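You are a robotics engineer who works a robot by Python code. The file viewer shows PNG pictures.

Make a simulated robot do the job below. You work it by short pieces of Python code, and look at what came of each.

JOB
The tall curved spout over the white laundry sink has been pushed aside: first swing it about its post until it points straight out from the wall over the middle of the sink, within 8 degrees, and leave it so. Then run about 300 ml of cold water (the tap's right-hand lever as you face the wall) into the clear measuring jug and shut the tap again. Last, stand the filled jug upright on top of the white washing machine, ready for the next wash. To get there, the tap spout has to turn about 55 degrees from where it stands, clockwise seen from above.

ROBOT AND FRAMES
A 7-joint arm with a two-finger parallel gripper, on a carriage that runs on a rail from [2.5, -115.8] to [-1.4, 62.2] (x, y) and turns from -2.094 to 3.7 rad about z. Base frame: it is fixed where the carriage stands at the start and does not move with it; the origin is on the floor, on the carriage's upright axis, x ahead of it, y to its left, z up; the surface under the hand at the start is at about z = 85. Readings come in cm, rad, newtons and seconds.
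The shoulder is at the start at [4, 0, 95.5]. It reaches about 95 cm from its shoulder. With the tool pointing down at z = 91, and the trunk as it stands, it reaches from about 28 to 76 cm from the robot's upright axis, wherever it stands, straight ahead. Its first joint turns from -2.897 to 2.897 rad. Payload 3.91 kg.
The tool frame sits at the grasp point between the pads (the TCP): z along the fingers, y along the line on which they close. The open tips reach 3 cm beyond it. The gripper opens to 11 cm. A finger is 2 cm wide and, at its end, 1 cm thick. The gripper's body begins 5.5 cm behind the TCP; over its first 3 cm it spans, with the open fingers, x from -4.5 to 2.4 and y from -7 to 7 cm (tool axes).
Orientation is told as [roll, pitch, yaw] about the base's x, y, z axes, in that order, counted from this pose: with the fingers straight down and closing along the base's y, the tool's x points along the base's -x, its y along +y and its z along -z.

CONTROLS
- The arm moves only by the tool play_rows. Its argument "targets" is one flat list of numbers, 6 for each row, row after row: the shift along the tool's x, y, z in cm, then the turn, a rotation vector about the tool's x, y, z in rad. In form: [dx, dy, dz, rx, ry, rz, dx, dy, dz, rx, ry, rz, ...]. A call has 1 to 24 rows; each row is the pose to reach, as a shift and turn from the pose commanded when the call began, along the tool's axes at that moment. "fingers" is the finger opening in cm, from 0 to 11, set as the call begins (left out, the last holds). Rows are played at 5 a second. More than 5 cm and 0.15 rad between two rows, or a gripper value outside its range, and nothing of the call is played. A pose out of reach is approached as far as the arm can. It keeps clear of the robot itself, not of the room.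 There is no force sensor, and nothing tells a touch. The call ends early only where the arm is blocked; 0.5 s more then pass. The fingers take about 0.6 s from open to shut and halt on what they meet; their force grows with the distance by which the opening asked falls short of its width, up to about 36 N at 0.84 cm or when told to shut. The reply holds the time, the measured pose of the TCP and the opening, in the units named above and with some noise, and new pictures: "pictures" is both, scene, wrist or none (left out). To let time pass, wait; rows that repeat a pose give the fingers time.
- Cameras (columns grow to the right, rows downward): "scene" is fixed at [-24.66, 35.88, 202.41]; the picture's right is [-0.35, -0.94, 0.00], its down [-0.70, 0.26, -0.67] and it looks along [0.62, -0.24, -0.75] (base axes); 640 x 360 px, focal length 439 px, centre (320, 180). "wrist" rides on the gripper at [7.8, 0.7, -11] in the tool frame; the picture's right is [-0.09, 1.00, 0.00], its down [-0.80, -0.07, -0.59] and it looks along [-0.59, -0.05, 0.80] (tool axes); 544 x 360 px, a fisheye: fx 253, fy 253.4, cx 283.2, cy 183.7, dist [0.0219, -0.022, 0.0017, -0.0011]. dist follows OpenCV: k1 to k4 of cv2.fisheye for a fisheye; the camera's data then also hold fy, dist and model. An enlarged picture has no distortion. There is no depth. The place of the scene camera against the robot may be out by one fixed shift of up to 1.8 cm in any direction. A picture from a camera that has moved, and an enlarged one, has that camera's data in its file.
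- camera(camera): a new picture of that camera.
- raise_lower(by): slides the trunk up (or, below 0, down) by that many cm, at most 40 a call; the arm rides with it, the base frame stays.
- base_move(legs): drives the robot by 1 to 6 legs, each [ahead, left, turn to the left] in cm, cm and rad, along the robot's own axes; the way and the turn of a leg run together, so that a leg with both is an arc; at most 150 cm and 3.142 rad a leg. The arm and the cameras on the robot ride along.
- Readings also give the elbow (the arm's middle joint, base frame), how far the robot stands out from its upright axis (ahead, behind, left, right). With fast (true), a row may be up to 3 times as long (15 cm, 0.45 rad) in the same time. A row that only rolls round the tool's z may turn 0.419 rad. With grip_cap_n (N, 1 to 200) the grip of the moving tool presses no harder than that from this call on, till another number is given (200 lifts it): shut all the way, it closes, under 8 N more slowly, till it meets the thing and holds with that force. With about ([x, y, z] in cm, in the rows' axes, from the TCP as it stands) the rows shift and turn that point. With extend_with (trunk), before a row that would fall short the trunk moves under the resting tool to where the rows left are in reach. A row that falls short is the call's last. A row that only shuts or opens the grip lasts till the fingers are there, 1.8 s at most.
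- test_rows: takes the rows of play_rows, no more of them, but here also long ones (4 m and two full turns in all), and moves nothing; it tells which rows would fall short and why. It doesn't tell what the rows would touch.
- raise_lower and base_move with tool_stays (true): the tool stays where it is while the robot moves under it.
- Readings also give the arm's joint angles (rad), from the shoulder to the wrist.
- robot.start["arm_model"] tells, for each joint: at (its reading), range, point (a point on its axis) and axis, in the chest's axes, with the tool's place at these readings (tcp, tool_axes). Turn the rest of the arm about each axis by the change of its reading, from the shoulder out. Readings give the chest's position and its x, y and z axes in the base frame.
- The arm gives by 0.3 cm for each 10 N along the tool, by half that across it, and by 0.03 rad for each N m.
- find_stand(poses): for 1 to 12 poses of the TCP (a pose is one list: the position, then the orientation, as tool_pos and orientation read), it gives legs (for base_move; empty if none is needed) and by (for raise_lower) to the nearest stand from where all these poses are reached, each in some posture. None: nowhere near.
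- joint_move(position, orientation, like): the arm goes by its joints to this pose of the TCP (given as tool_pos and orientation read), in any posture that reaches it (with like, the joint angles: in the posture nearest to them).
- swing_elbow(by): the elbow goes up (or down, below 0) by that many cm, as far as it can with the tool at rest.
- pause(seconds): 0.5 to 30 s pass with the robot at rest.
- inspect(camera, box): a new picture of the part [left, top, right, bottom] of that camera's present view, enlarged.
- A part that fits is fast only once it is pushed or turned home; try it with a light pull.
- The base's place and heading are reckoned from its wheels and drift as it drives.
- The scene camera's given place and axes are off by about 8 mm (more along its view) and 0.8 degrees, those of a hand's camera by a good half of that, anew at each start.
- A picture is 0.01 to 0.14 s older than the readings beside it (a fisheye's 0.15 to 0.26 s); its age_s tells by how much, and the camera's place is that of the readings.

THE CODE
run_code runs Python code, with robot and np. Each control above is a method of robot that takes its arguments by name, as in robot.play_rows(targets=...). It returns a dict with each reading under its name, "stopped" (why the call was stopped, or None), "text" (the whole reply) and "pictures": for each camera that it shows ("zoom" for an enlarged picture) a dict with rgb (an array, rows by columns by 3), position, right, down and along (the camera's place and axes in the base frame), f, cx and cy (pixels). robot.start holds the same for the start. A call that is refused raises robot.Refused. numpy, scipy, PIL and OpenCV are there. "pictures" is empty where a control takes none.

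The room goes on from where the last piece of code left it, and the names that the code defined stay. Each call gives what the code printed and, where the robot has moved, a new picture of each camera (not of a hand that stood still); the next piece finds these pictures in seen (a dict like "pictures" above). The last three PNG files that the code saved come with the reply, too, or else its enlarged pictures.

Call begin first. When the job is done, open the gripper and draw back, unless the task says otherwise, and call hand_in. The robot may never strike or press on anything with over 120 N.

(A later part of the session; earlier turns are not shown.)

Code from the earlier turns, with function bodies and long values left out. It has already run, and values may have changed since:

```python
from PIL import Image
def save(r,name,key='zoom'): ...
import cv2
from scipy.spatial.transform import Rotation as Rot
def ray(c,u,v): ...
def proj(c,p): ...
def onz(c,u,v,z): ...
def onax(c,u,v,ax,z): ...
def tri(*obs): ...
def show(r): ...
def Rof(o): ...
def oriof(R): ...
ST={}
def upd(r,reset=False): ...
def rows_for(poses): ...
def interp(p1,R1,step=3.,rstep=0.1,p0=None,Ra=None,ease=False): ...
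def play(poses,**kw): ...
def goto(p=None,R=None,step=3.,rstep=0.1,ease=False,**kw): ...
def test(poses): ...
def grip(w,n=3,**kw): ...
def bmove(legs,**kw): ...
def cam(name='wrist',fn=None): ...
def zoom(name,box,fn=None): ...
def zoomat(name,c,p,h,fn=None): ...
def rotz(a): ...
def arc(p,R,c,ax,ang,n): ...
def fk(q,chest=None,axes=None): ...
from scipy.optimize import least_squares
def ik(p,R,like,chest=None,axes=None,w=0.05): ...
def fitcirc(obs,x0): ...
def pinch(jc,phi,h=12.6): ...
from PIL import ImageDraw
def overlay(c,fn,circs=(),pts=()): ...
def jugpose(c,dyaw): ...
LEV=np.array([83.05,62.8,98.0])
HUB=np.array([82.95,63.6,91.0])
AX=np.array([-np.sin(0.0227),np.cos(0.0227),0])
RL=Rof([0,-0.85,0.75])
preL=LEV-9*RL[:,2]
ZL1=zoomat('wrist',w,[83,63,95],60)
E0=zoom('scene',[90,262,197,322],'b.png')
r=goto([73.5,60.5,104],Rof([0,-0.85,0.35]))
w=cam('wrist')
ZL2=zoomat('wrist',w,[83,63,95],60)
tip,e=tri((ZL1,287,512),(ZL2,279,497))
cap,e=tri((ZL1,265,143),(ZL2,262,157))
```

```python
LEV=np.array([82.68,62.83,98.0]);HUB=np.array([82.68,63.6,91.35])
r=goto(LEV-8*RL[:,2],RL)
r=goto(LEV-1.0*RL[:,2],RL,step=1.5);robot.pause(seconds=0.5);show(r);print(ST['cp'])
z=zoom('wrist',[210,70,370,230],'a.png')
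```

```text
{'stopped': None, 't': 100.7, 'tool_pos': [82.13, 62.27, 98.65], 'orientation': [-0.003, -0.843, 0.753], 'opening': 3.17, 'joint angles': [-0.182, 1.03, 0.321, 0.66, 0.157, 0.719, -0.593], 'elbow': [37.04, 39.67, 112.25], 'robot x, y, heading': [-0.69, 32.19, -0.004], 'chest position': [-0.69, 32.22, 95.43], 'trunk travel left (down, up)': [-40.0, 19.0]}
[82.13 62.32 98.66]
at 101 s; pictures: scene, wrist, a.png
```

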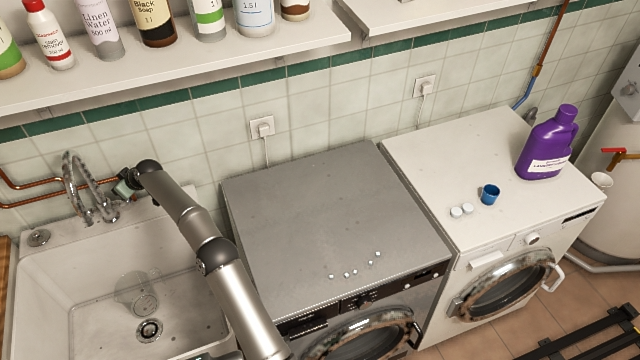

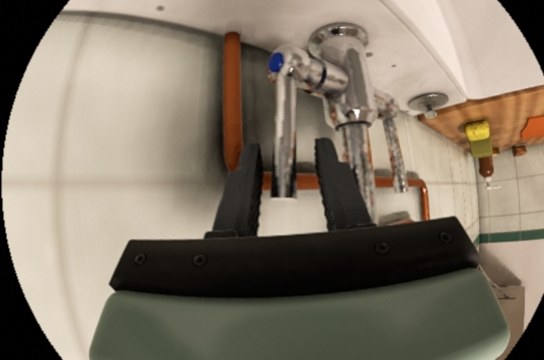

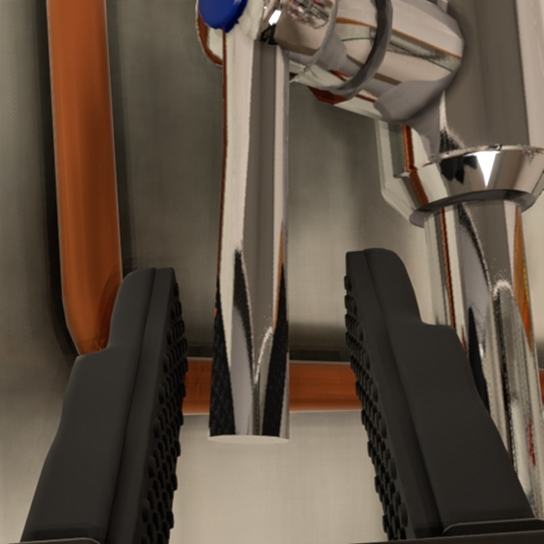

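```python
r=goto(ST['cp']-0.25*RL[:,1],RL,step=1)
r=grip(0,n=6,grip_cap_n=15);show(r)
LP,LR=ST['cp'].copy(),ST['cR'].copy()
def lev(deg):
    Q=Rot.from_rotvec(-AX*np.radians(deg)).as_matrix();return HUB+Q@(LP-HUB),Q@LR
JB=[90,262,197,322]
def tile(ims,fn,cols=2,sc=1):
    ims=[np.asarray(i) for i in ims]
    h=max(i.shape[0] for i in ims);w=max(i.shape[1] for i in ims)
    rows=(len(ims)+cols-1)//cols;o=np.zeros((rows*h,cols*w,3),np.uint8)
    for k,i in enumerate(ims): o[k//cols*h:k//cols*h+i.shape[0],k%cols*w:k%cols*w+i.shape[1]]=i
    im=Image.fromarray(o);im.resize((int(im.width*sc),int(im.height*sc))).save(fn)
wl0=cam('wrist')
t0=r['t']
r=play([lev(5),lev(10)]);t1=r['t'];p1=r['tool_pos']
a=robot.inspect(camera='scene',box=[40,180,260,330]);b=cam('wrist')
r=play([lev(5),lev(0),lev(-1)]);t2=r['t'];show(r)
print(t0,t1,t2,p1,lev(10)[0],a.get('t'))
c=zoom('scene',JB);d=zoom('scene',[40,180,260,330])
tile([a['pictures']['zoom']['rgb'],d['rgb'],b['rgb'],c['rgb']],'a.png')
```

```text
{'stopped': None, 't': 103.9, 'tool_pos': [82.45, 62.09, 98.51], 'orientation': [0.017, -0.853, 0.741], 'opening': 1.49, 'joint angles': [-0.173, 1.038, 0.333, 0.651, 0.166, 0.721, -0.602], 'elbow': [37.01, 39.44, 111.77], 'robot x, y, heading': [-0.69, 32.2, -0.004], 'chest position': [-0.68, 32.22, 95.43], 'trunk travel left (down, up)': [-40.0, 19.0]}
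{'stopped': None, 't': 106.3, 'tool_pos': [81.98, 62.22, 98.59], 'orientation': [0.035, -0.832, 0.73], 'opening': 1.34, 'joint angles': [-0.18, 1.04, 0.323, 0.635, 0.169, 0.754, -0.59], 'elbow': [37.19, 39.74, 111.66], 'robot x, y, heading': [-0.69, 32.19, -0.004], 'chest position': [-0.72, 32.22, 95.43], 'trunk travel left (down, up)': [-40.0, 19.0]}
103.9 104.8 106.3 [81.28, 62.15, 98.47] [81.04 62.11 98.48] None
at 107 s; pictures: scene, wrist, a.png
```

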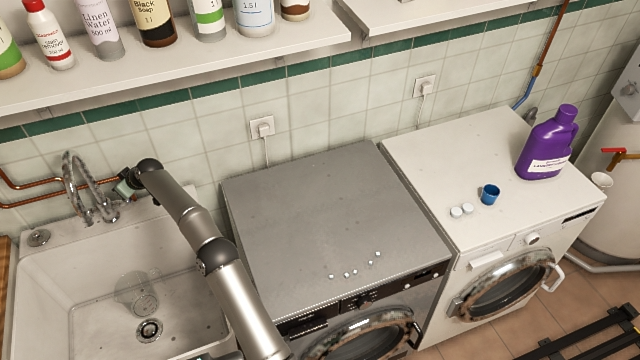

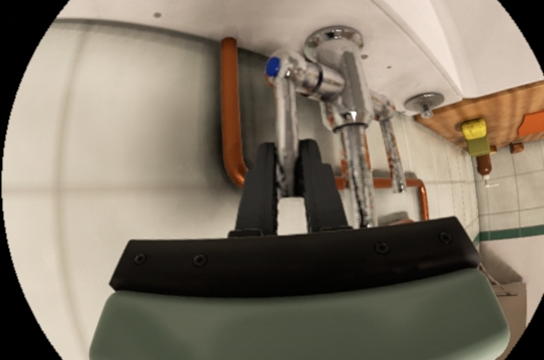

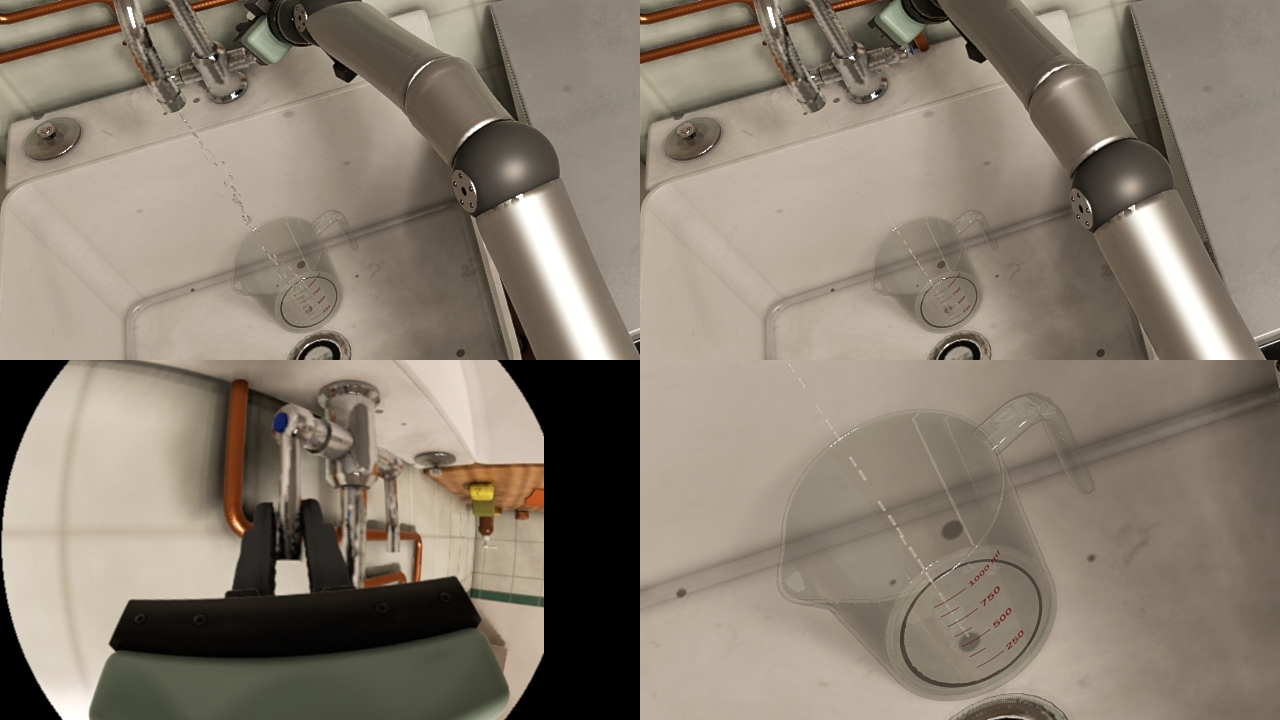

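```python
r=robot.pause(seconds=0.5);show(r)
c=zoom('scene',JB);d=zoom('scene',[60,190,167,250])
tile([c['rgb'],d['rgb'],E0['rgb']],'a.png')
```

```text
{'stopped': None, 't': 110.5, 'tool_pos': [82.0, 62.23, 98.59], 'orientation': [0.039, -0.83, 0.729], 'opening': 1.33, 'joint angles': [-0.182, 1.042, 0.323, 0.63, 0.169, 0.759, -0.588], 'elbow': [37.21, 39.71, 111.48], 'robot x, y, heading': [-0.69, 32.2, -0.004], 'chest position': [-0.71, 32.22, 95.43], 'trunk travel left (down, up)': [-40.0, 19.0]}
at 111 s; pictures: scene, wrist, a.png
```

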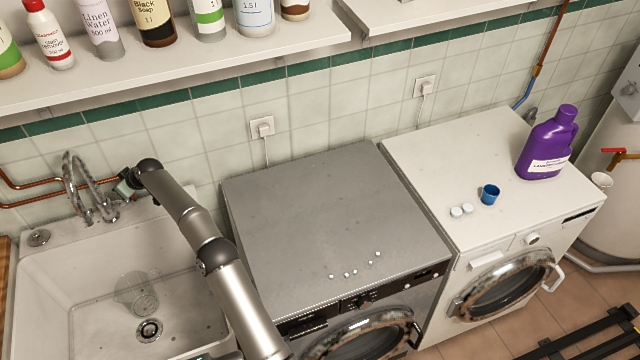

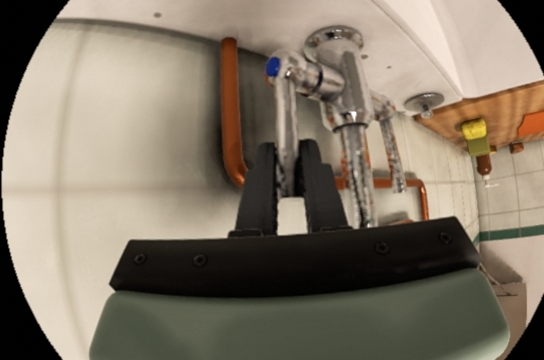

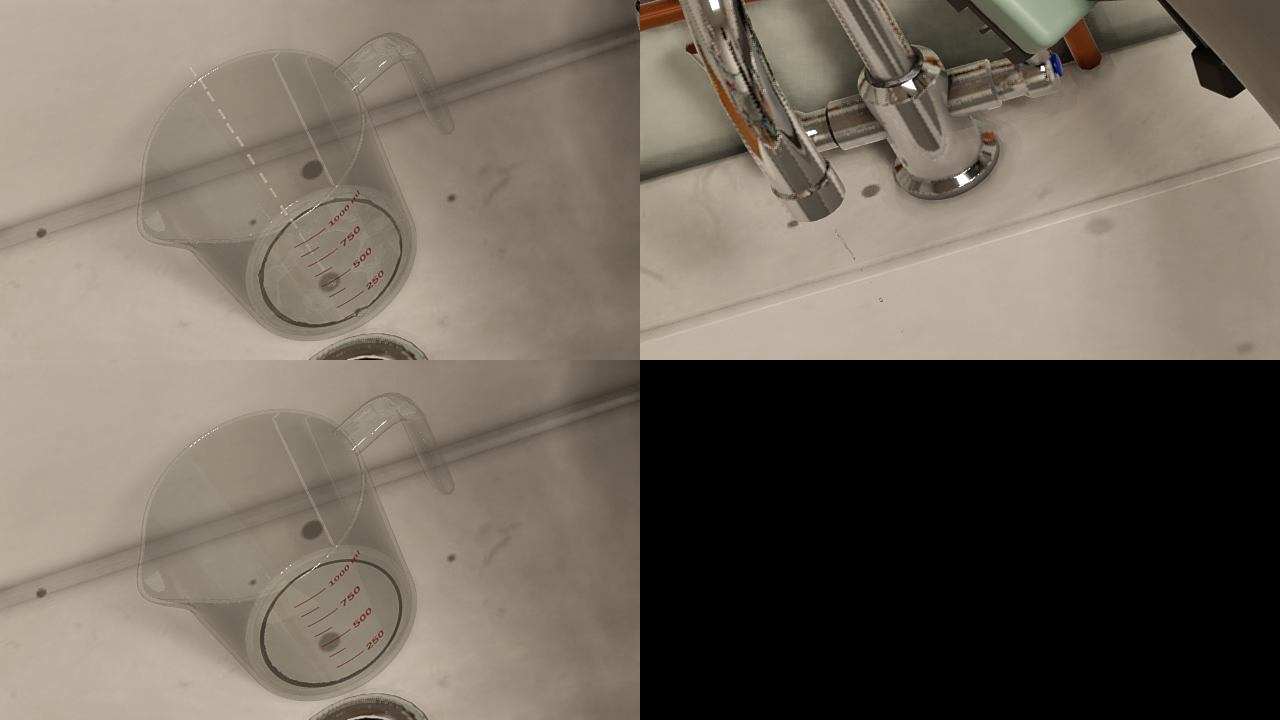

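```python
r=play([lev(-3),lev(-5),lev(-5)],fingers=0,grip_cap_n=25);show(r);print(lev(-5)[0],oriof(lev(-5)[1]))
robot.pause(seconds=1.0)
c=zoom('scene',JB);d=zoom('scene',[60,190,167,250]);b=cam('wrist')
tile([c['rgb'],d['rgb'],b['rgb'],wl0['rgb']],'a.png')
```

```text
{'stopped': None, 't': 115.4, 'tool_pos': [82.55, 62.18, 98.75], 'orientation': [0.108, -0.776, 0.682], 'opening': 1.3, 'joint angles': [-0.237, 1.208, 0.276, 0.264, 0.171, 1.016, -0.524], 'elbow': [38.53, 41.87, 105.74], 'robot x, y, heading': [-0.69, 32.19, -0.004], 'chest position': [-0.84, 32.44, 95.48], 'trunk travel left (down, up)': [-40.0, 19.0]}
[82.94 62.15 98.67] [ 0.08 -0.78  0.69]
at 117 s; pictures: scene, wrist, a.png
```

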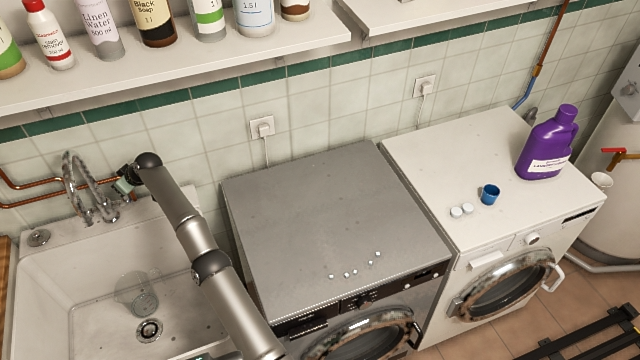

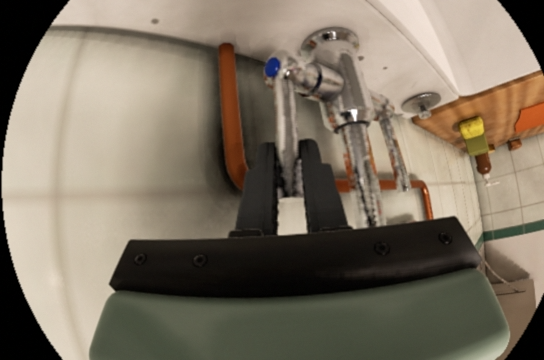

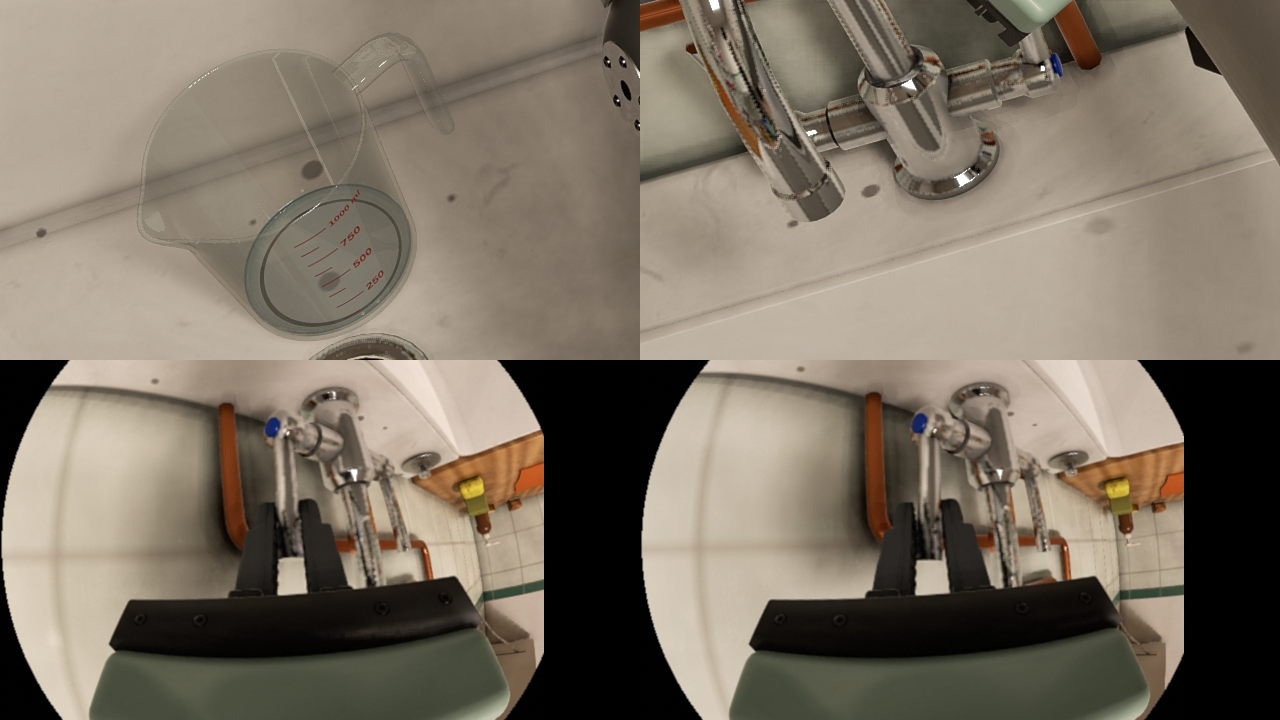

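```python
L1=c
im=Image.fromarray(L1['rgb']).crop((220,150,440,360)).resize((880,840),Image.BICUBIC);im.save('a.png')
ringpts=[(261,278),(280,312),(310,325),(360,311),(401,248),(385,210),(345,200),(290,221)]
def fitxy(c,pts,z,r=None,x0=(65,70)):
    P=np.array([onz(c,u,v,z)[:2] for u,v in pts])
    s=least_squares(lambda x:np.hypot(*(P-x[:2]).T)-x[2],[*x0,4]);return s.x,np.abs(s.fun).max()
print(fitxy(E0,ringpts,55.4))
print(fitxy(E0,[(141,180),(160,117),(205,72),(275,50),(340,72),(364,125),(345,175)],70.0))
```

```text
(array([63.9 , 69.05,  4.02]), np.float64(0.10946568538543922))
(array([63.76, 69.15,  5.94]), np.float64(0.10731542187237775))
at 117 s; pictures: a.png
```

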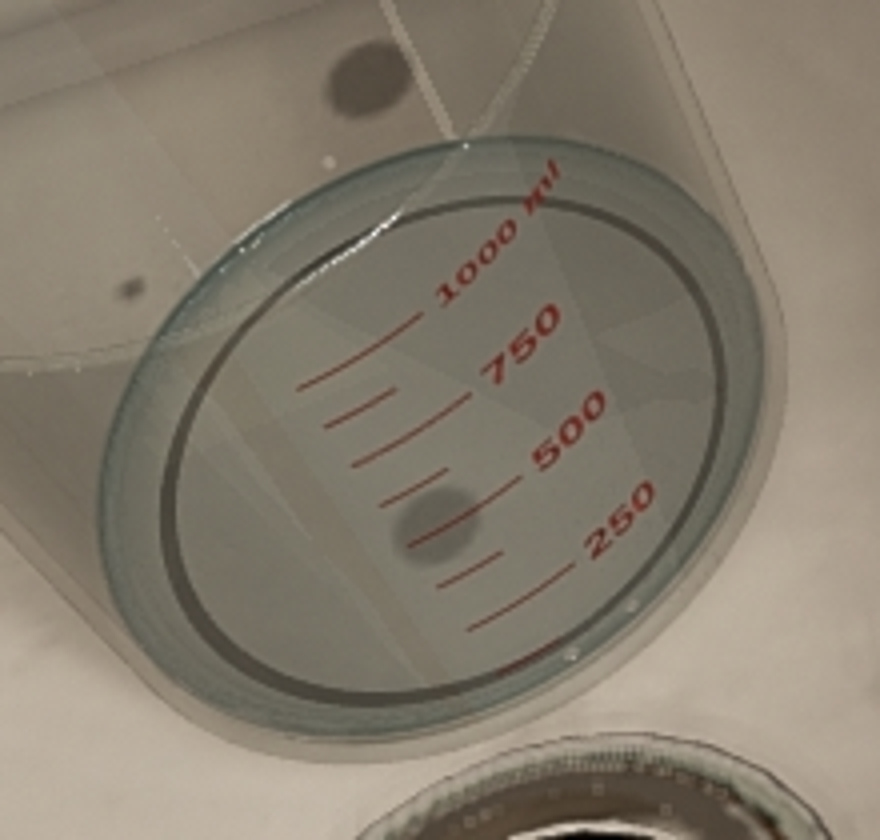

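```python
HM=np.array([0.57,2.27,3.89,5.43,6.89,8.32,9.74,11.15,12.41]);VM=np.arange(9)*125.
def jaxis(h): return np.array([63.9,69.05])+(np.array([63.76,69.15])-[63.9,69.05])*h/14.6
def level(c,pts):
    out=[]
    for u,v in pts:
        s=least_squares(lambda x:np.hypot(*(onz(c,u,v,55.4+x[0])[:2]-jaxis(x[0])))-(4.74+0.07*x[0]),[2.]);out.append(s.x[0])
    out=np.array(out);return out,np.interp(out,HM,VM)
print(level(L1,[(345,183.75),(270,218.75),(307.5,193)]))
def ovl(c,fn,vols=(300,),crop=(200,120,440,360),sc=3):
    im=Image.fromarray(c['rgb']).crop(crop);im=im.resize((im.width*sc,im.height*sc),Image.BICUBIC);d=ImageDraw.Draw(im)
    for V,col in zip(vols,['red','lime','yellow','blue']):
        h=np.interp(V,VM,HM);x,y=jaxis(h);rr=4.74+0.07*h
        for a in np.linspace(0,2*np.pi,48,endpoint=False):
            u,v=(proj(c,[x+rr*np.cos(a),y+rr*np.sin(a),55.4+h])-crop[:2])*sc;d.ellipse([u-1,v-1,u+1,v+1],fill=col)
    if fn: im.save(fn)
    return im
ovl(L1,'a.png',(300,250,40))
```

```text
(array([0.48, 0.64, 0.52]), array([0.  , 5.46, 0.  ]))
at 117 s; pictures: a.png
```

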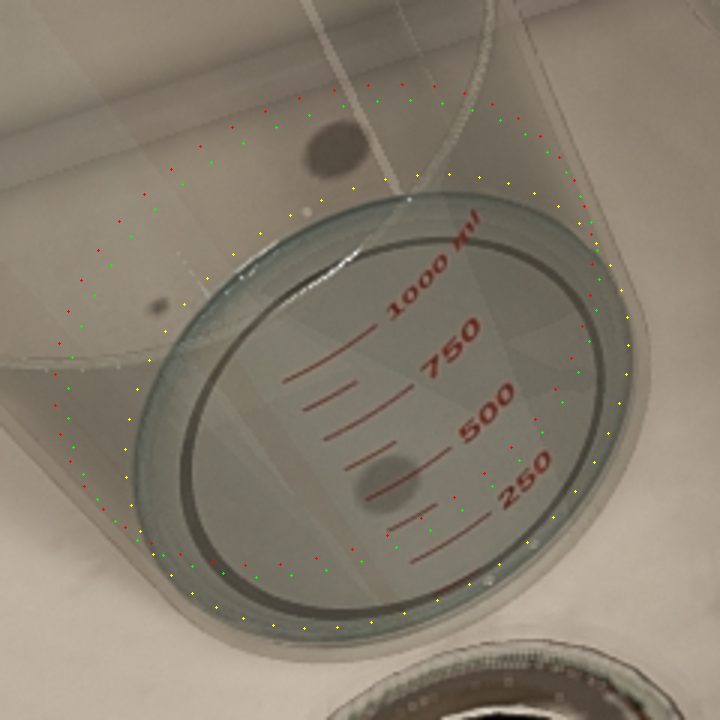

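```python
marks=[((468,631),(574,565),250),((437,588),(502,552),375),((408,547),(521,478),500),((352,467),(471,395),750),((298,390),(423,314),1000)]
for a,b,V in marks:
    o=[]
    for u,v in (a,b):
        u=u/4+220;v=v/4+150
        s=least_squares(lambda x:np.hypot(*(onz(L1,u,v,55.4+x[0])[:2]-jaxis(x[0])))-(5.0+0.07*x[0]),[np.interp(V,VM,HM)]);o.append(s.x[0])
    print(V,np.interp(V,VM,HM),np.array(o))
r=play([lev(-3),lev(-2)])
r=grip(3.0,n=4);r=play([lev(0),lev(0)]);show(r)
r=robot.raise_lower(by=7,tool_stays=True);upd(r,True);show(r)
r=play([lev(0),lev(0)]);show(r)
z=zoom('wrist',[210,70,370,230],'a.png')
```

```text
250 3.89 [3.53 3.54]
375 5.43 [5.16 5.16]
500 6.89 [6.68 6.65]
750 9.74 [9.58 9.52]
1000 12.41 [12.28 12.22]
{'stopped': None, 't': 119.2, 'tool_pos': [82.39, 62.23, 98.73], 'orientation': [0.002, -0.851, 0.751], 'opening': 3.06, 'joint angles': [-0.185, 1.03, 0.304, 0.66, 0.187, 0.716, -0.609], 'elbow': [37.1, 39.53, 112.04], 'robot x, y, heading': [-0.69, 32.2, -0.004], 'chest position': [-0.78, 32.34, 95.52], 'trunk travel left (down, up)': [-40.0, 19.0]}
{'stopped': None, 't': 120.9, 'tool_pos': [82.3, 62.18, 98.6], 'orientation': [0.003, -0.848, 0.75], 'opening': 3.06, 'joint angles': [-0.152, 1.07, 0.349, 0.792, 0.195, 0.56, -0.679], 'elbow': [37.8, 39.01, 117.94], 'robot x, y, heading': [-0.69, 32.2, -0.004], 'chest position': [-0.64, 32.47, 102.49], 'trunk travel left (down, up)': [-47.0, 12.0]}
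{'stopped': None, 't': 121.4, 'tool_pos': [82.34, 62.24, 98.68], 'orientation': [0.003, -0.848, 0.75], 'opening': 3.06, 'joint angles': [-0.152, 1.07, 0.347, 0.791, 0.195, 0.562, -0.679], 'elbow': [37.8, 39.01, 117.94], 'robot x, y, heading': [-0.69, 32.2, -0.004], 'chest position': [-0.65, 32.47, 102.49], 'trunk travel left (down, up)': [-47.0, 12.0]}
at 121 s; pictures: scene, wrist, a.png
```

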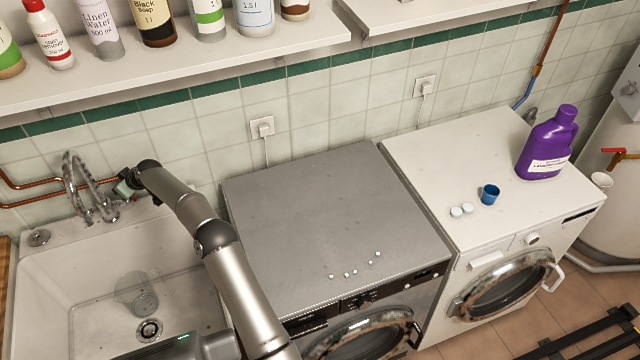

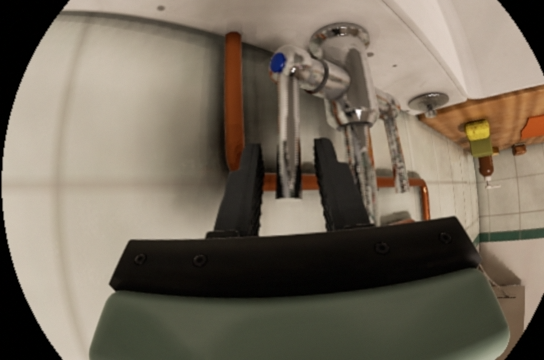

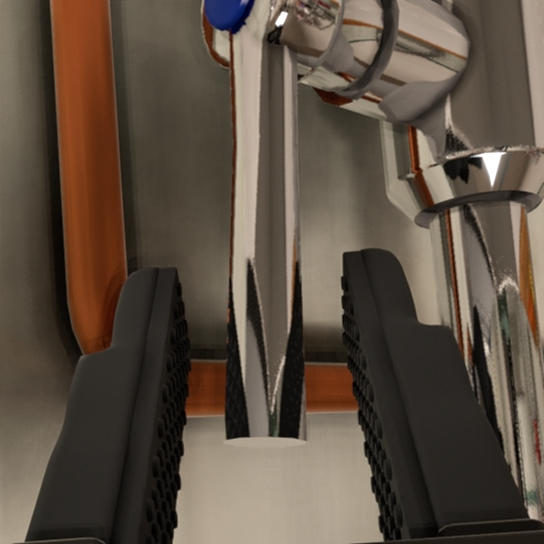

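```python
import time
r=grip(0,n=5,grip_cap_n=25);show(r)
def run(deg,dur):
    log=[];ims=[]
    t0=ST['r']['t']
    try:
        r=play([lev(deg/2),lev(deg)]);t1=r['t'];log.append(('open',r['t'],r['tool_pos'],r['orientation']))
        t=t1
        while t<t1+dur-0.6:
            ims.append((t,zoom('scene',JB)))
            left=t1+dur-t-0.3
            if left<0.5: break
            r=robot.pause(seconds=float(min(1.0,left)));t=r['t']
        log.append(('held',t,r['tool_pos']))
    finally:
        r=play([lev(deg/2),lev(0),lev(-5),lev(-5)]);log.append(('shut',r['t'],r['tool_pos'],r['orientation']))
    robot.pause(seconds=1.5)
    ims.append((-1,zoom('scene',JB)))
    print(t0,log,[t for t,_ in ims]);return ims
I1=run(14,6)
tile([ovl(c,None,(300,),sc=2) for t,c in I1],'a.png',cols=3)
ovl(I1[-1][1],'b.png',(300,200,100))
```

```text
{'stopped': None, 't': 123.2, 'tool_pos': [82.25, 62.15, 98.77], 'orientation': [0.023, -0.855, 0.729], 'opening': 1.43, 'joint angles': [-0.147, 1.066, 0.356, 0.799, 0.204, 0.557, -0.677], 'elbow': [37.88, 38.75, 117.71], 'robot x, y, heading': [-0.69, 32.2, -0.004], 'chest position': [-0.64, 32.46, 102.49], 'trunk travel left (down, up)': [-47.0, 12.0]}
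123.2 [('open', 124.1, [80.6, 62.22, 98.49], [-0.285, -1.023, 0.985]), ('held', 129.8, [80.56, 62.22, 98.48]), ('shut', 131.2, [82.52, 62.16, 98.85], [0.1, -0.778, 0.688])] [124.1, 125.5, 127.1, 128.4, -1]
at 133 s; pictures: scene, wrist, a.png, b.png
```

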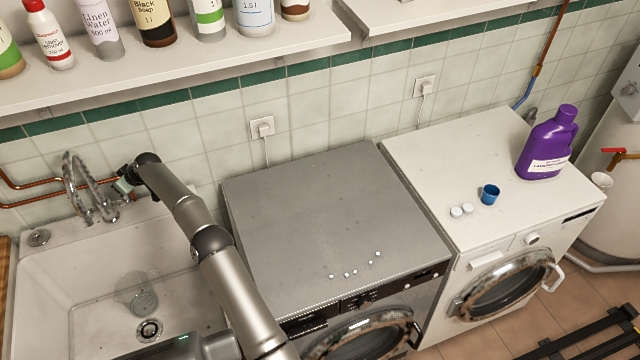

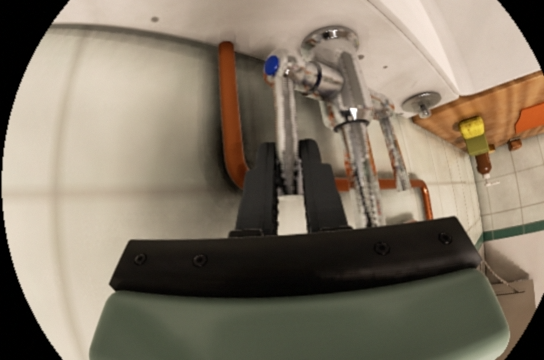

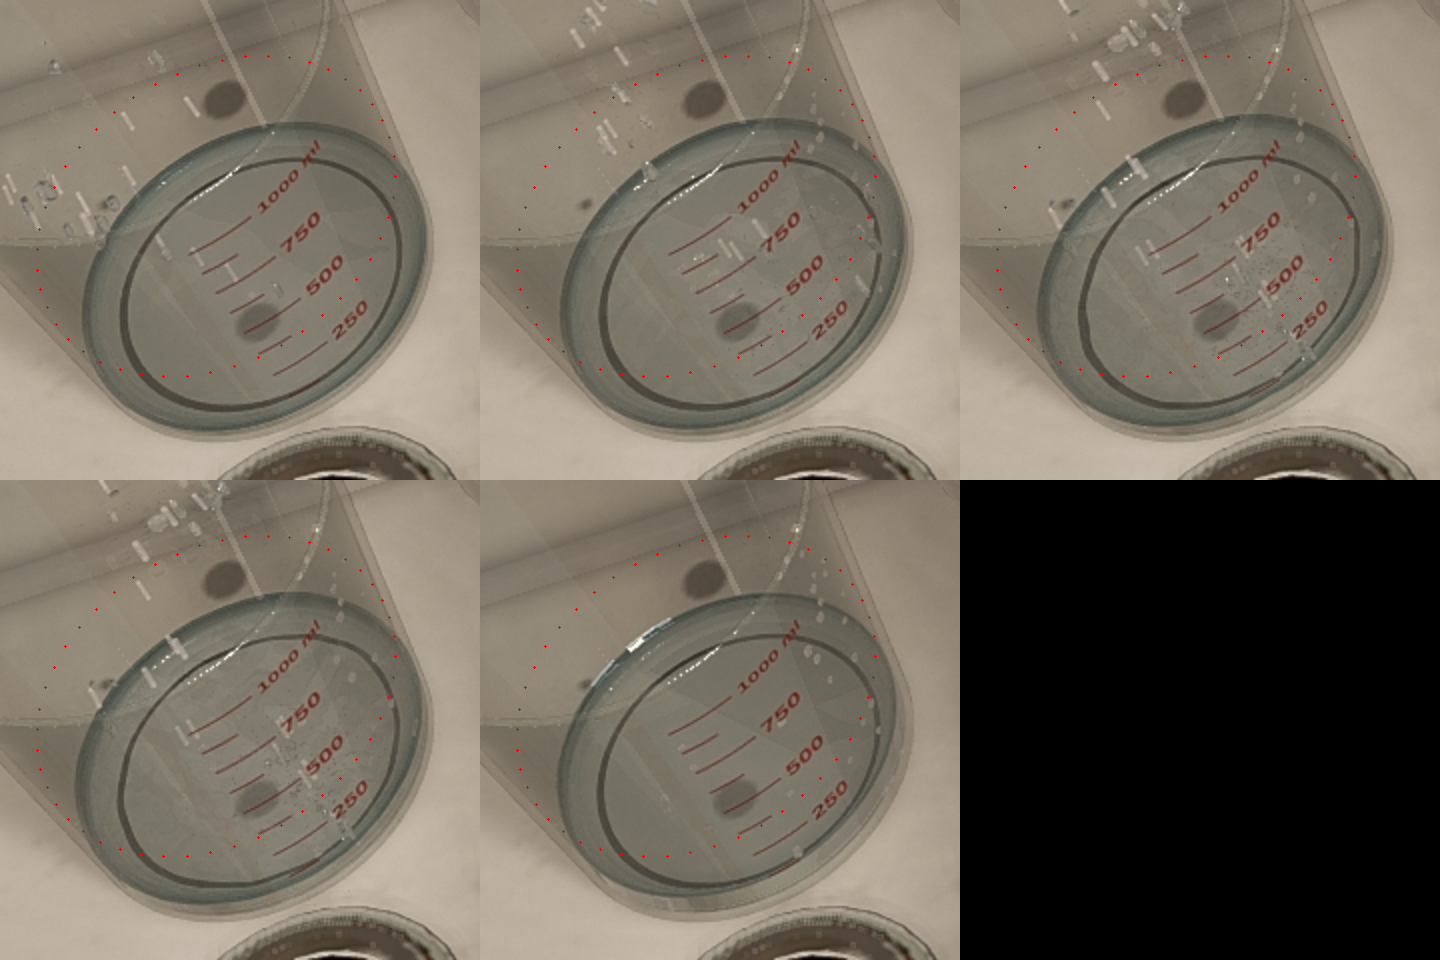

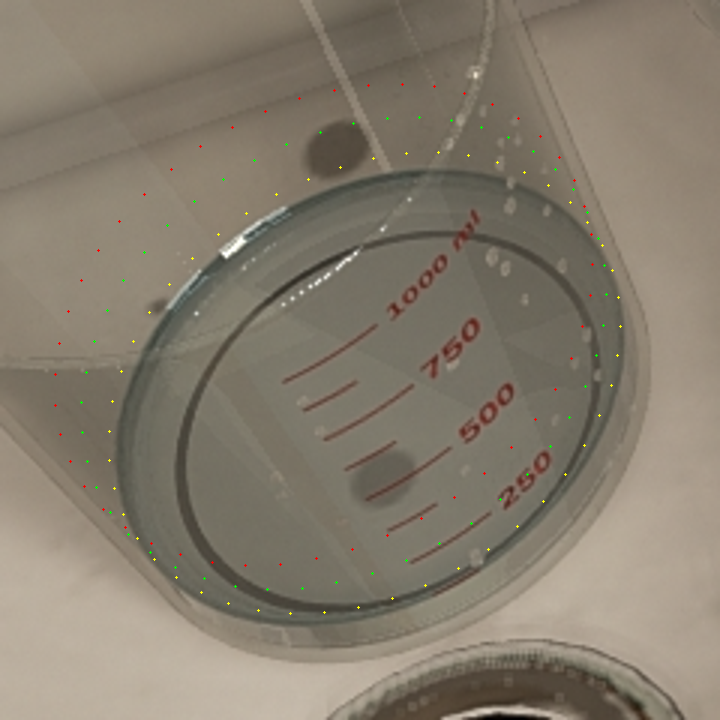

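```python
def crop3(pts): return [(200+u/3,120+v/3) for u,v in pts]
print('far',level(I1[-1][1],crop3([(400,171),(300,199),(200,270)])),'near',level(I1[-1][1],crop3([(300,626),(400,606),(520,540)])))
I2=run(14,13)
tile([ovl(c,None,(300,),sc=2) for t,c in I2[1::2]],'a.png',cols=3)
ovl(I2[-1][1],'b.png',(300,200,100))
```

```text
far (array([1.34, 1.44, 1.48]), array([56.37, 64.05, 67.04])) near (array([1.25, 1.49, 1.41]), array([50.07, 67.55, 61.63]))
Traceback (most recent call last):
  File "code40", line 4, in <module>
    I2=run(14,13)
  File "code39", line 17, in run
    r=play([lev(deg/2),lev(0),lev(-5),lev(-5)]);log.append(('shut',r['t'],r['tool_pos'],r['orientation']))
  File "code5", line 26, in play
    r=robot.play_rows(targets=rows_for(ch),**kw)
Refused: row 1 steps farther than a row can; nothing moved
at 133 s; pictures: scene, wrist
```

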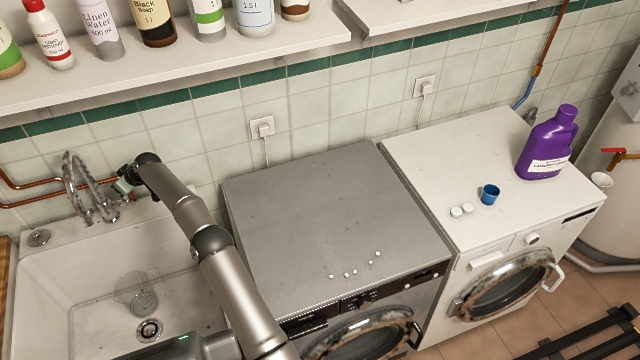

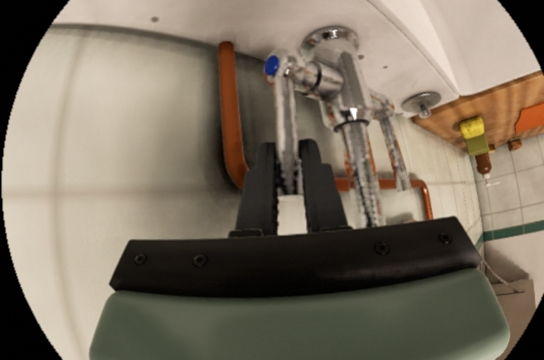

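```python
def run(deg,dur):
    log=[];ims=[]
    r=play([lev(0),lev(deg/2),lev(deg)]);t1=r['t'];log.append(('open',r['t'],r['tool_pos'],r['orientation']))
    try:
        t=t1
        while t<t1+dur-0.9:
            ims.append((t,zoom('scene',JB)))
            left=t1+dur-t-0.35
            r=robot.pause(seconds=float(max(0.5,min(2.0,left))));t=r['t']
        log.append(('held',t,r['tool_pos']))
    finally:
        r=play([lev(deg/2),lev(0),lev(-5),lev(-5)]);log.append(('shut',r['t'],r['tool_pos'],r['orientation']))
    robot.pause(seconds=1.5)
    ims.append((-1,zoom('scene',JB)))
    print(log,[t for t,_ in ims]);return ims
I2=run(14,15)
tile([c['rgb'] for t,c in I2[1::2]][:4],'a.png',cols=2)
ovl(I2[-1][1],'b.png',(300,200,100))
```

```text
[('open', 133.7, [80.49, 62.2, 98.42], [-0.283, -1.024, 0.982]), ('held', 148.2, [80.44, 62.2, 98.41]), ('shut', 149.4, [82.58, 62.15, 98.9], [0.098, -0.777, 0.686])] [133.7, 136.1, 138.5, 140.9, 143.3, 145.7, -1]
at 151 s; pictures: scene, wrist, a.png, b.png
```

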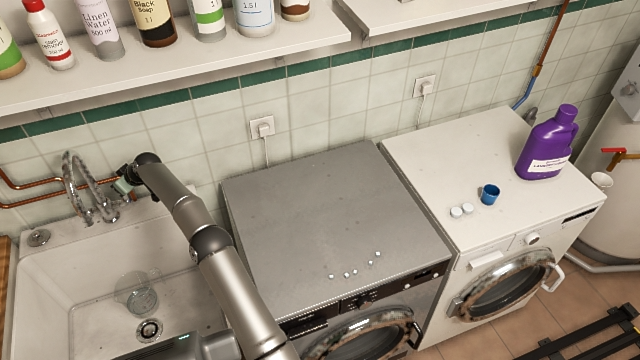

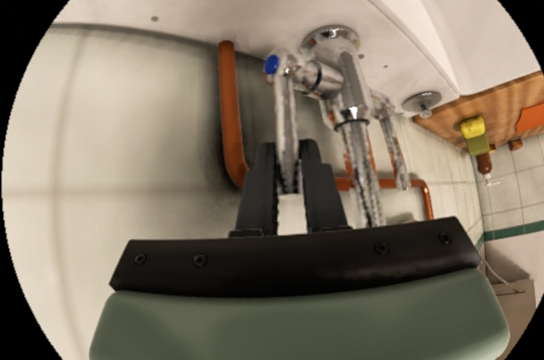

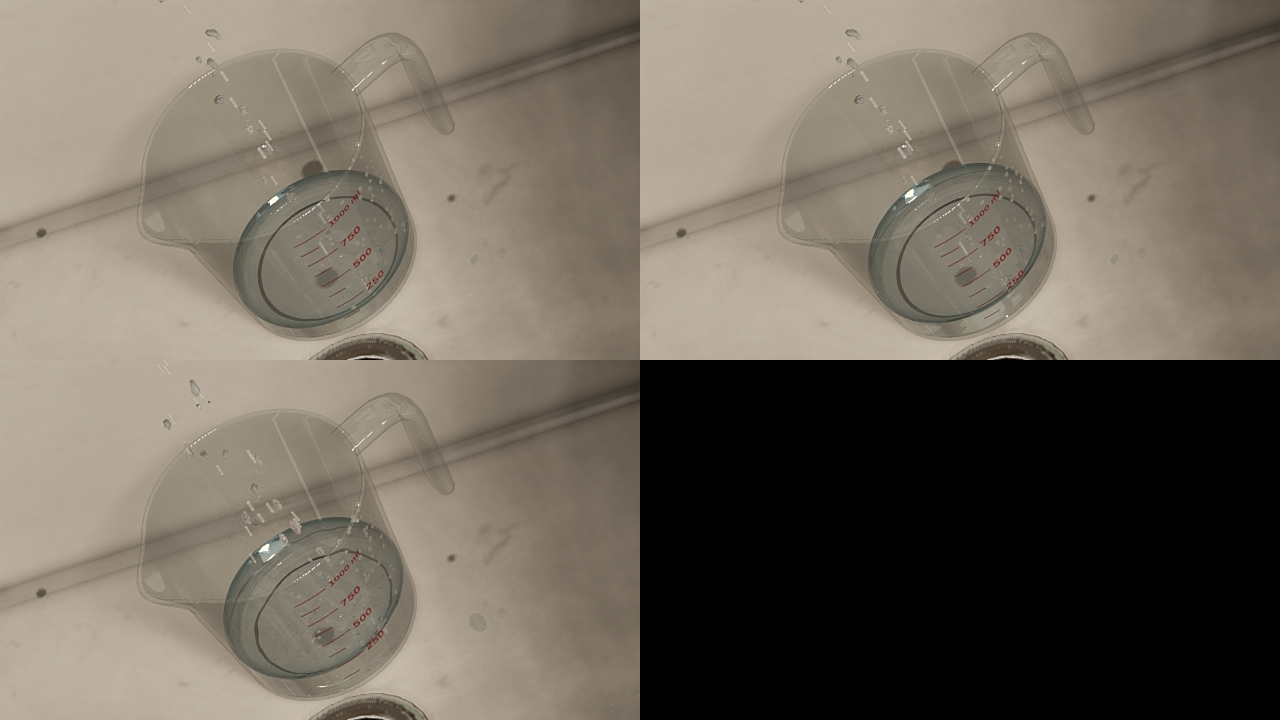

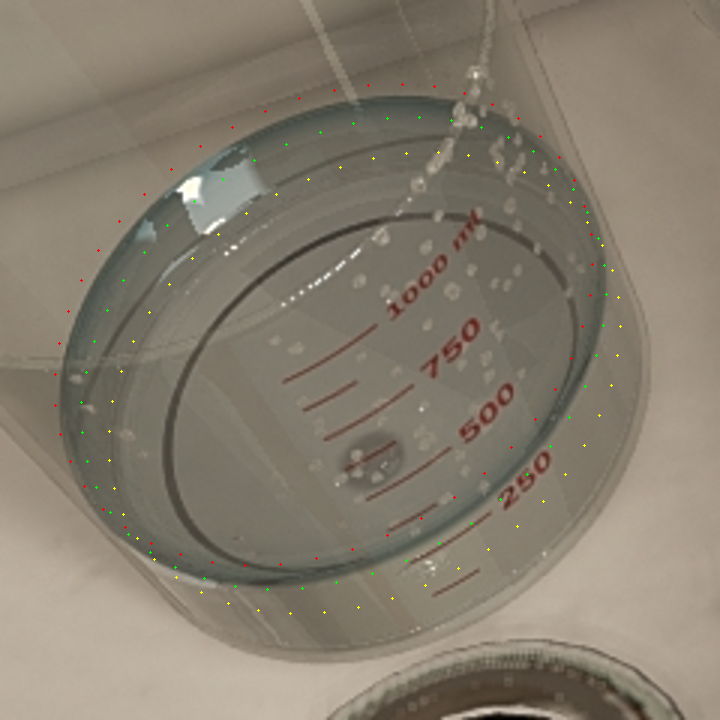

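```python
def radial(c,h0,fn=None):
    # unwrap picture: rows = apparent height on the inner wall, columns = azimuth
    A=np.radians(np.arange(-180,180,1.));H=np.arange(8,-1,-0.025)
    mx=np.zeros((len(H),len(A)),np.float32);my=mx.copy()
    for i,h in enumerate(H):
        x,y=jaxis(h);rr=4.74+0.07*h
        P=np.c_[x+rr*np.cos(A+np.radians(110)),y+rr*np.sin(A+np.radians(110)),np.full(len(A),55.4+h)]-c['position']
        mx[i]=c['cx']+c['f']*(P@c['right'])/(P@c['along']);my[i]=c['cy']+c['f']*(P@c['down'])/(P@c['along'])
    im=Image.fromarray(cv2.remap(c['rgb'],mx,my,cv2.INTER_CUBIC)).resize((1080,720));d=ImageDraw.Draw(im)
    for h in range(0,8): d.line([0,(8-h)*80,15,(8-h)*80],fill='yellow');d.line([530,(8-h)*80,550,(8-h)*80],fill='yellow');d.text((18,(8-h)*80-5),str(h))
    if fn: im.save(fn)
c=I2[-1][1]
print('far',level(c,crop3([(380,97),(300,112),(200,165),(120,245)])),'near',level(c,crop3([(250,587),(350,575),(450,532),(520,475)])))
radial(c,4,'a.png')
```

```text
far (array([4.05, 4.09, 4.05, 4.02]), array([262.6 , 266.05, 262.63, 260.68])) near (array([3.3 , 3.45, 3.42, 3.43]), array([204.58, 215.74, 213.62, 214.35]))
at 151 s; pictures: a.png
```

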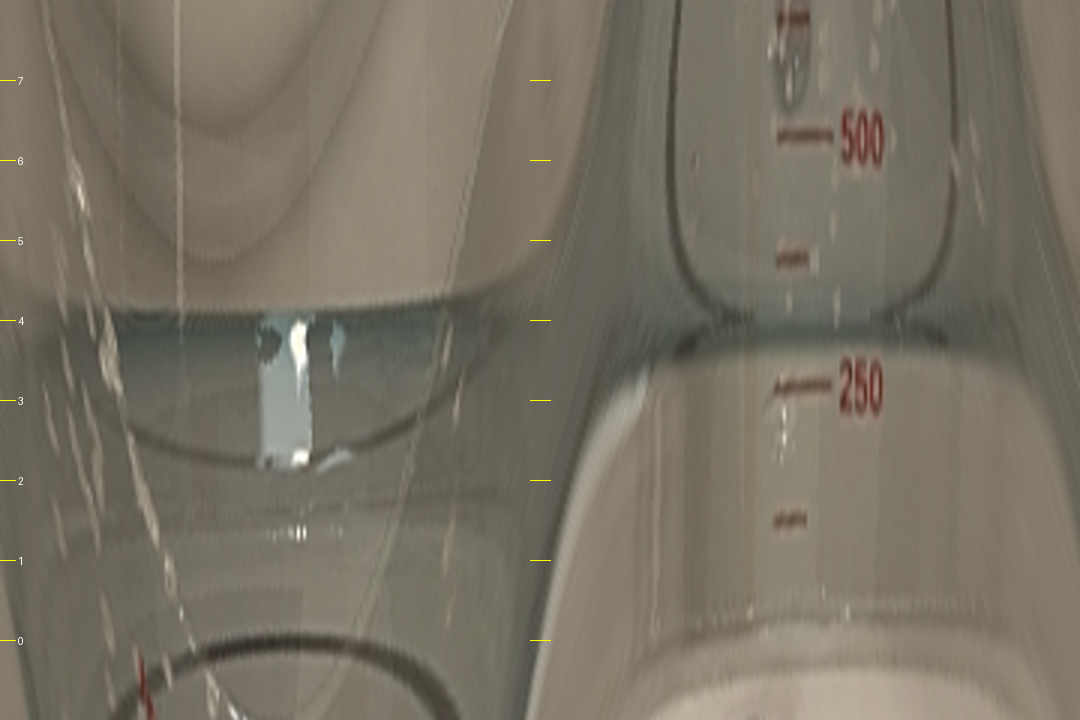

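```python
r=play([lev(0),lev(7),lev(14)]);t1=r['t']
try:
    r=robot.pause(seconds=2.0);t2=r['t']
finally:
    r=play([lev(7),lev(0),lev(-5),lev(-5)])
print(t1,t2);show(r)
robot.pause(seconds=3)
c=zoom('scene',JB);radial(c,4,'a.png');ovl(c,'b.png',(300,))
```

```text
152.0 154.2
{'stopped': None, 't': 155.4, 'tool_pos': [82.54, 62.32, 98.77], 'orientation': [0.093, -0.787, 0.694], 'opening': 1.29, 'joint angles': [-0.199, 1.136, 0.264, 0.607, 0.257, 0.75, -0.637], 'elbow': [38.55, 40.09, 115.04], 'robot x, y, heading': [-0.69, 32.19, -0.004], 'chest position': [-0.87, 32.4, 102.54], 'trunk travel left (down, up)': [-47.0, 12.0]}
at 158 s; pictures: scene, wrist, a.png, b.png
```

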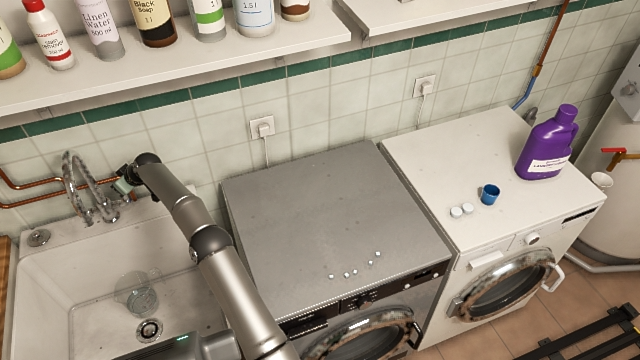

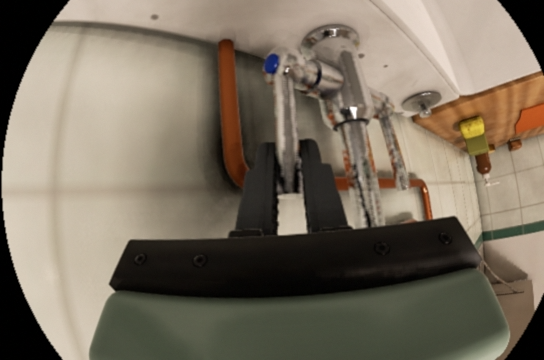

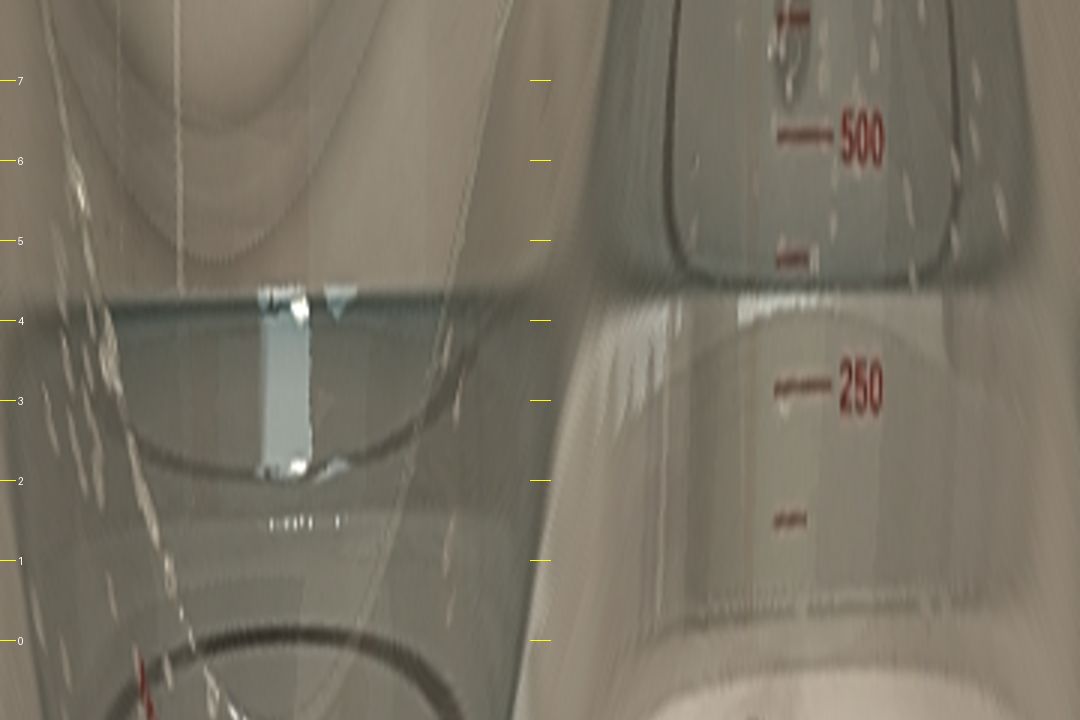

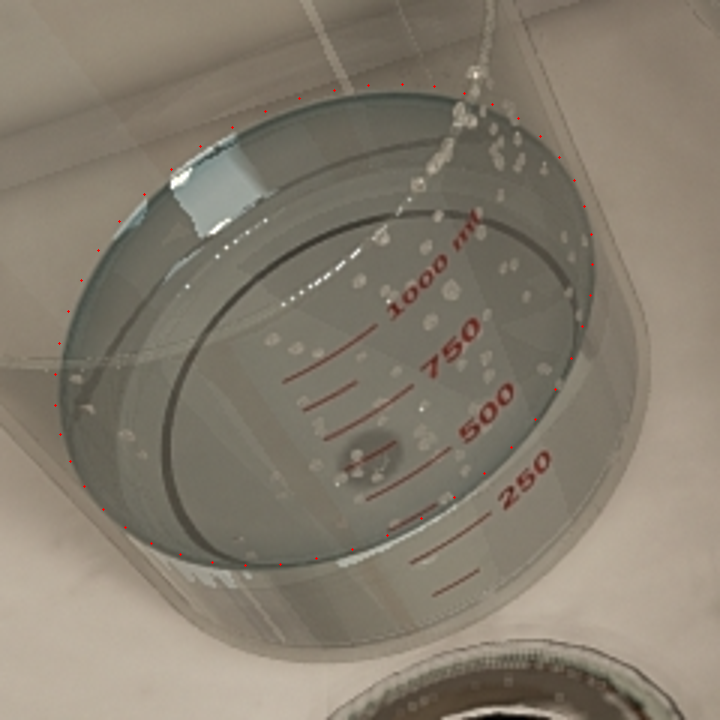

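```python
C300=c
r=play([lev(-4),lev(-3)])
r=grip(3.2,n=4,grip_cap_n=200);r=play([lev(-1),lev(0)]);show(r)
z=zoom('wrist',[210,70,370,230])
r=goto(preL,RL,step=2);show(r)
robot.pause(seconds=4)
w=cam('wrist');ZL3=zoomat('wrist',w,[83,63,95],60)
print(proj(ZL3,tip),proj(ZL3,cap))
overlay(ZL3,'b.png',pts=[tip,cap])
c=zoom('scene',JB);d=zoom('scene',[60,190,167,250])
tile([c['rgb'],d['rgb']],'a.png')
radial(c,4,'c.png')
```

```text
{'stopped': None, 't': 161.4, 'tool_pos': [82.34, 62.13, 98.82], 'orientation': [-0.005, -0.855, 0.752], 'opening': 3.19, 'joint angles': [-0.171, 1.052, 0.295, 0.812, 0.265, 0.548, -0.709], 'elbow': [37.32, 39.18, 118.35], 'robot x, y, heading': [-0.69, 32.2, -0.004], 'chest position': [-0.68, 32.36, 102.49], 'trunk travel left (down, up)': [-47.0, 12.0]}
{'stopped': None, 't': 162.6, 'tool_pos': [78.09, 58.19, 103.99], 'orientation': [-0.008, -0.856, 0.751], 'opening': 3.19, 'joint angles': [-0.056, 0.836, 0.361, 1.105, 0.298, 0.492, -0.763], 'elbow': [33.9, 35.26, 125.58], 'robot x, y, heading': [-0.69, 32.19, -0.004], 'chest position': [-0.69, 32.35, 102.49], 'trunk travel left (down, up)': [-47.0, 12.0]}
[282.75 512.52] [261.75 138.58]
at 167 s; pictures: scene, wrist, b.png, a.png, c.png
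```

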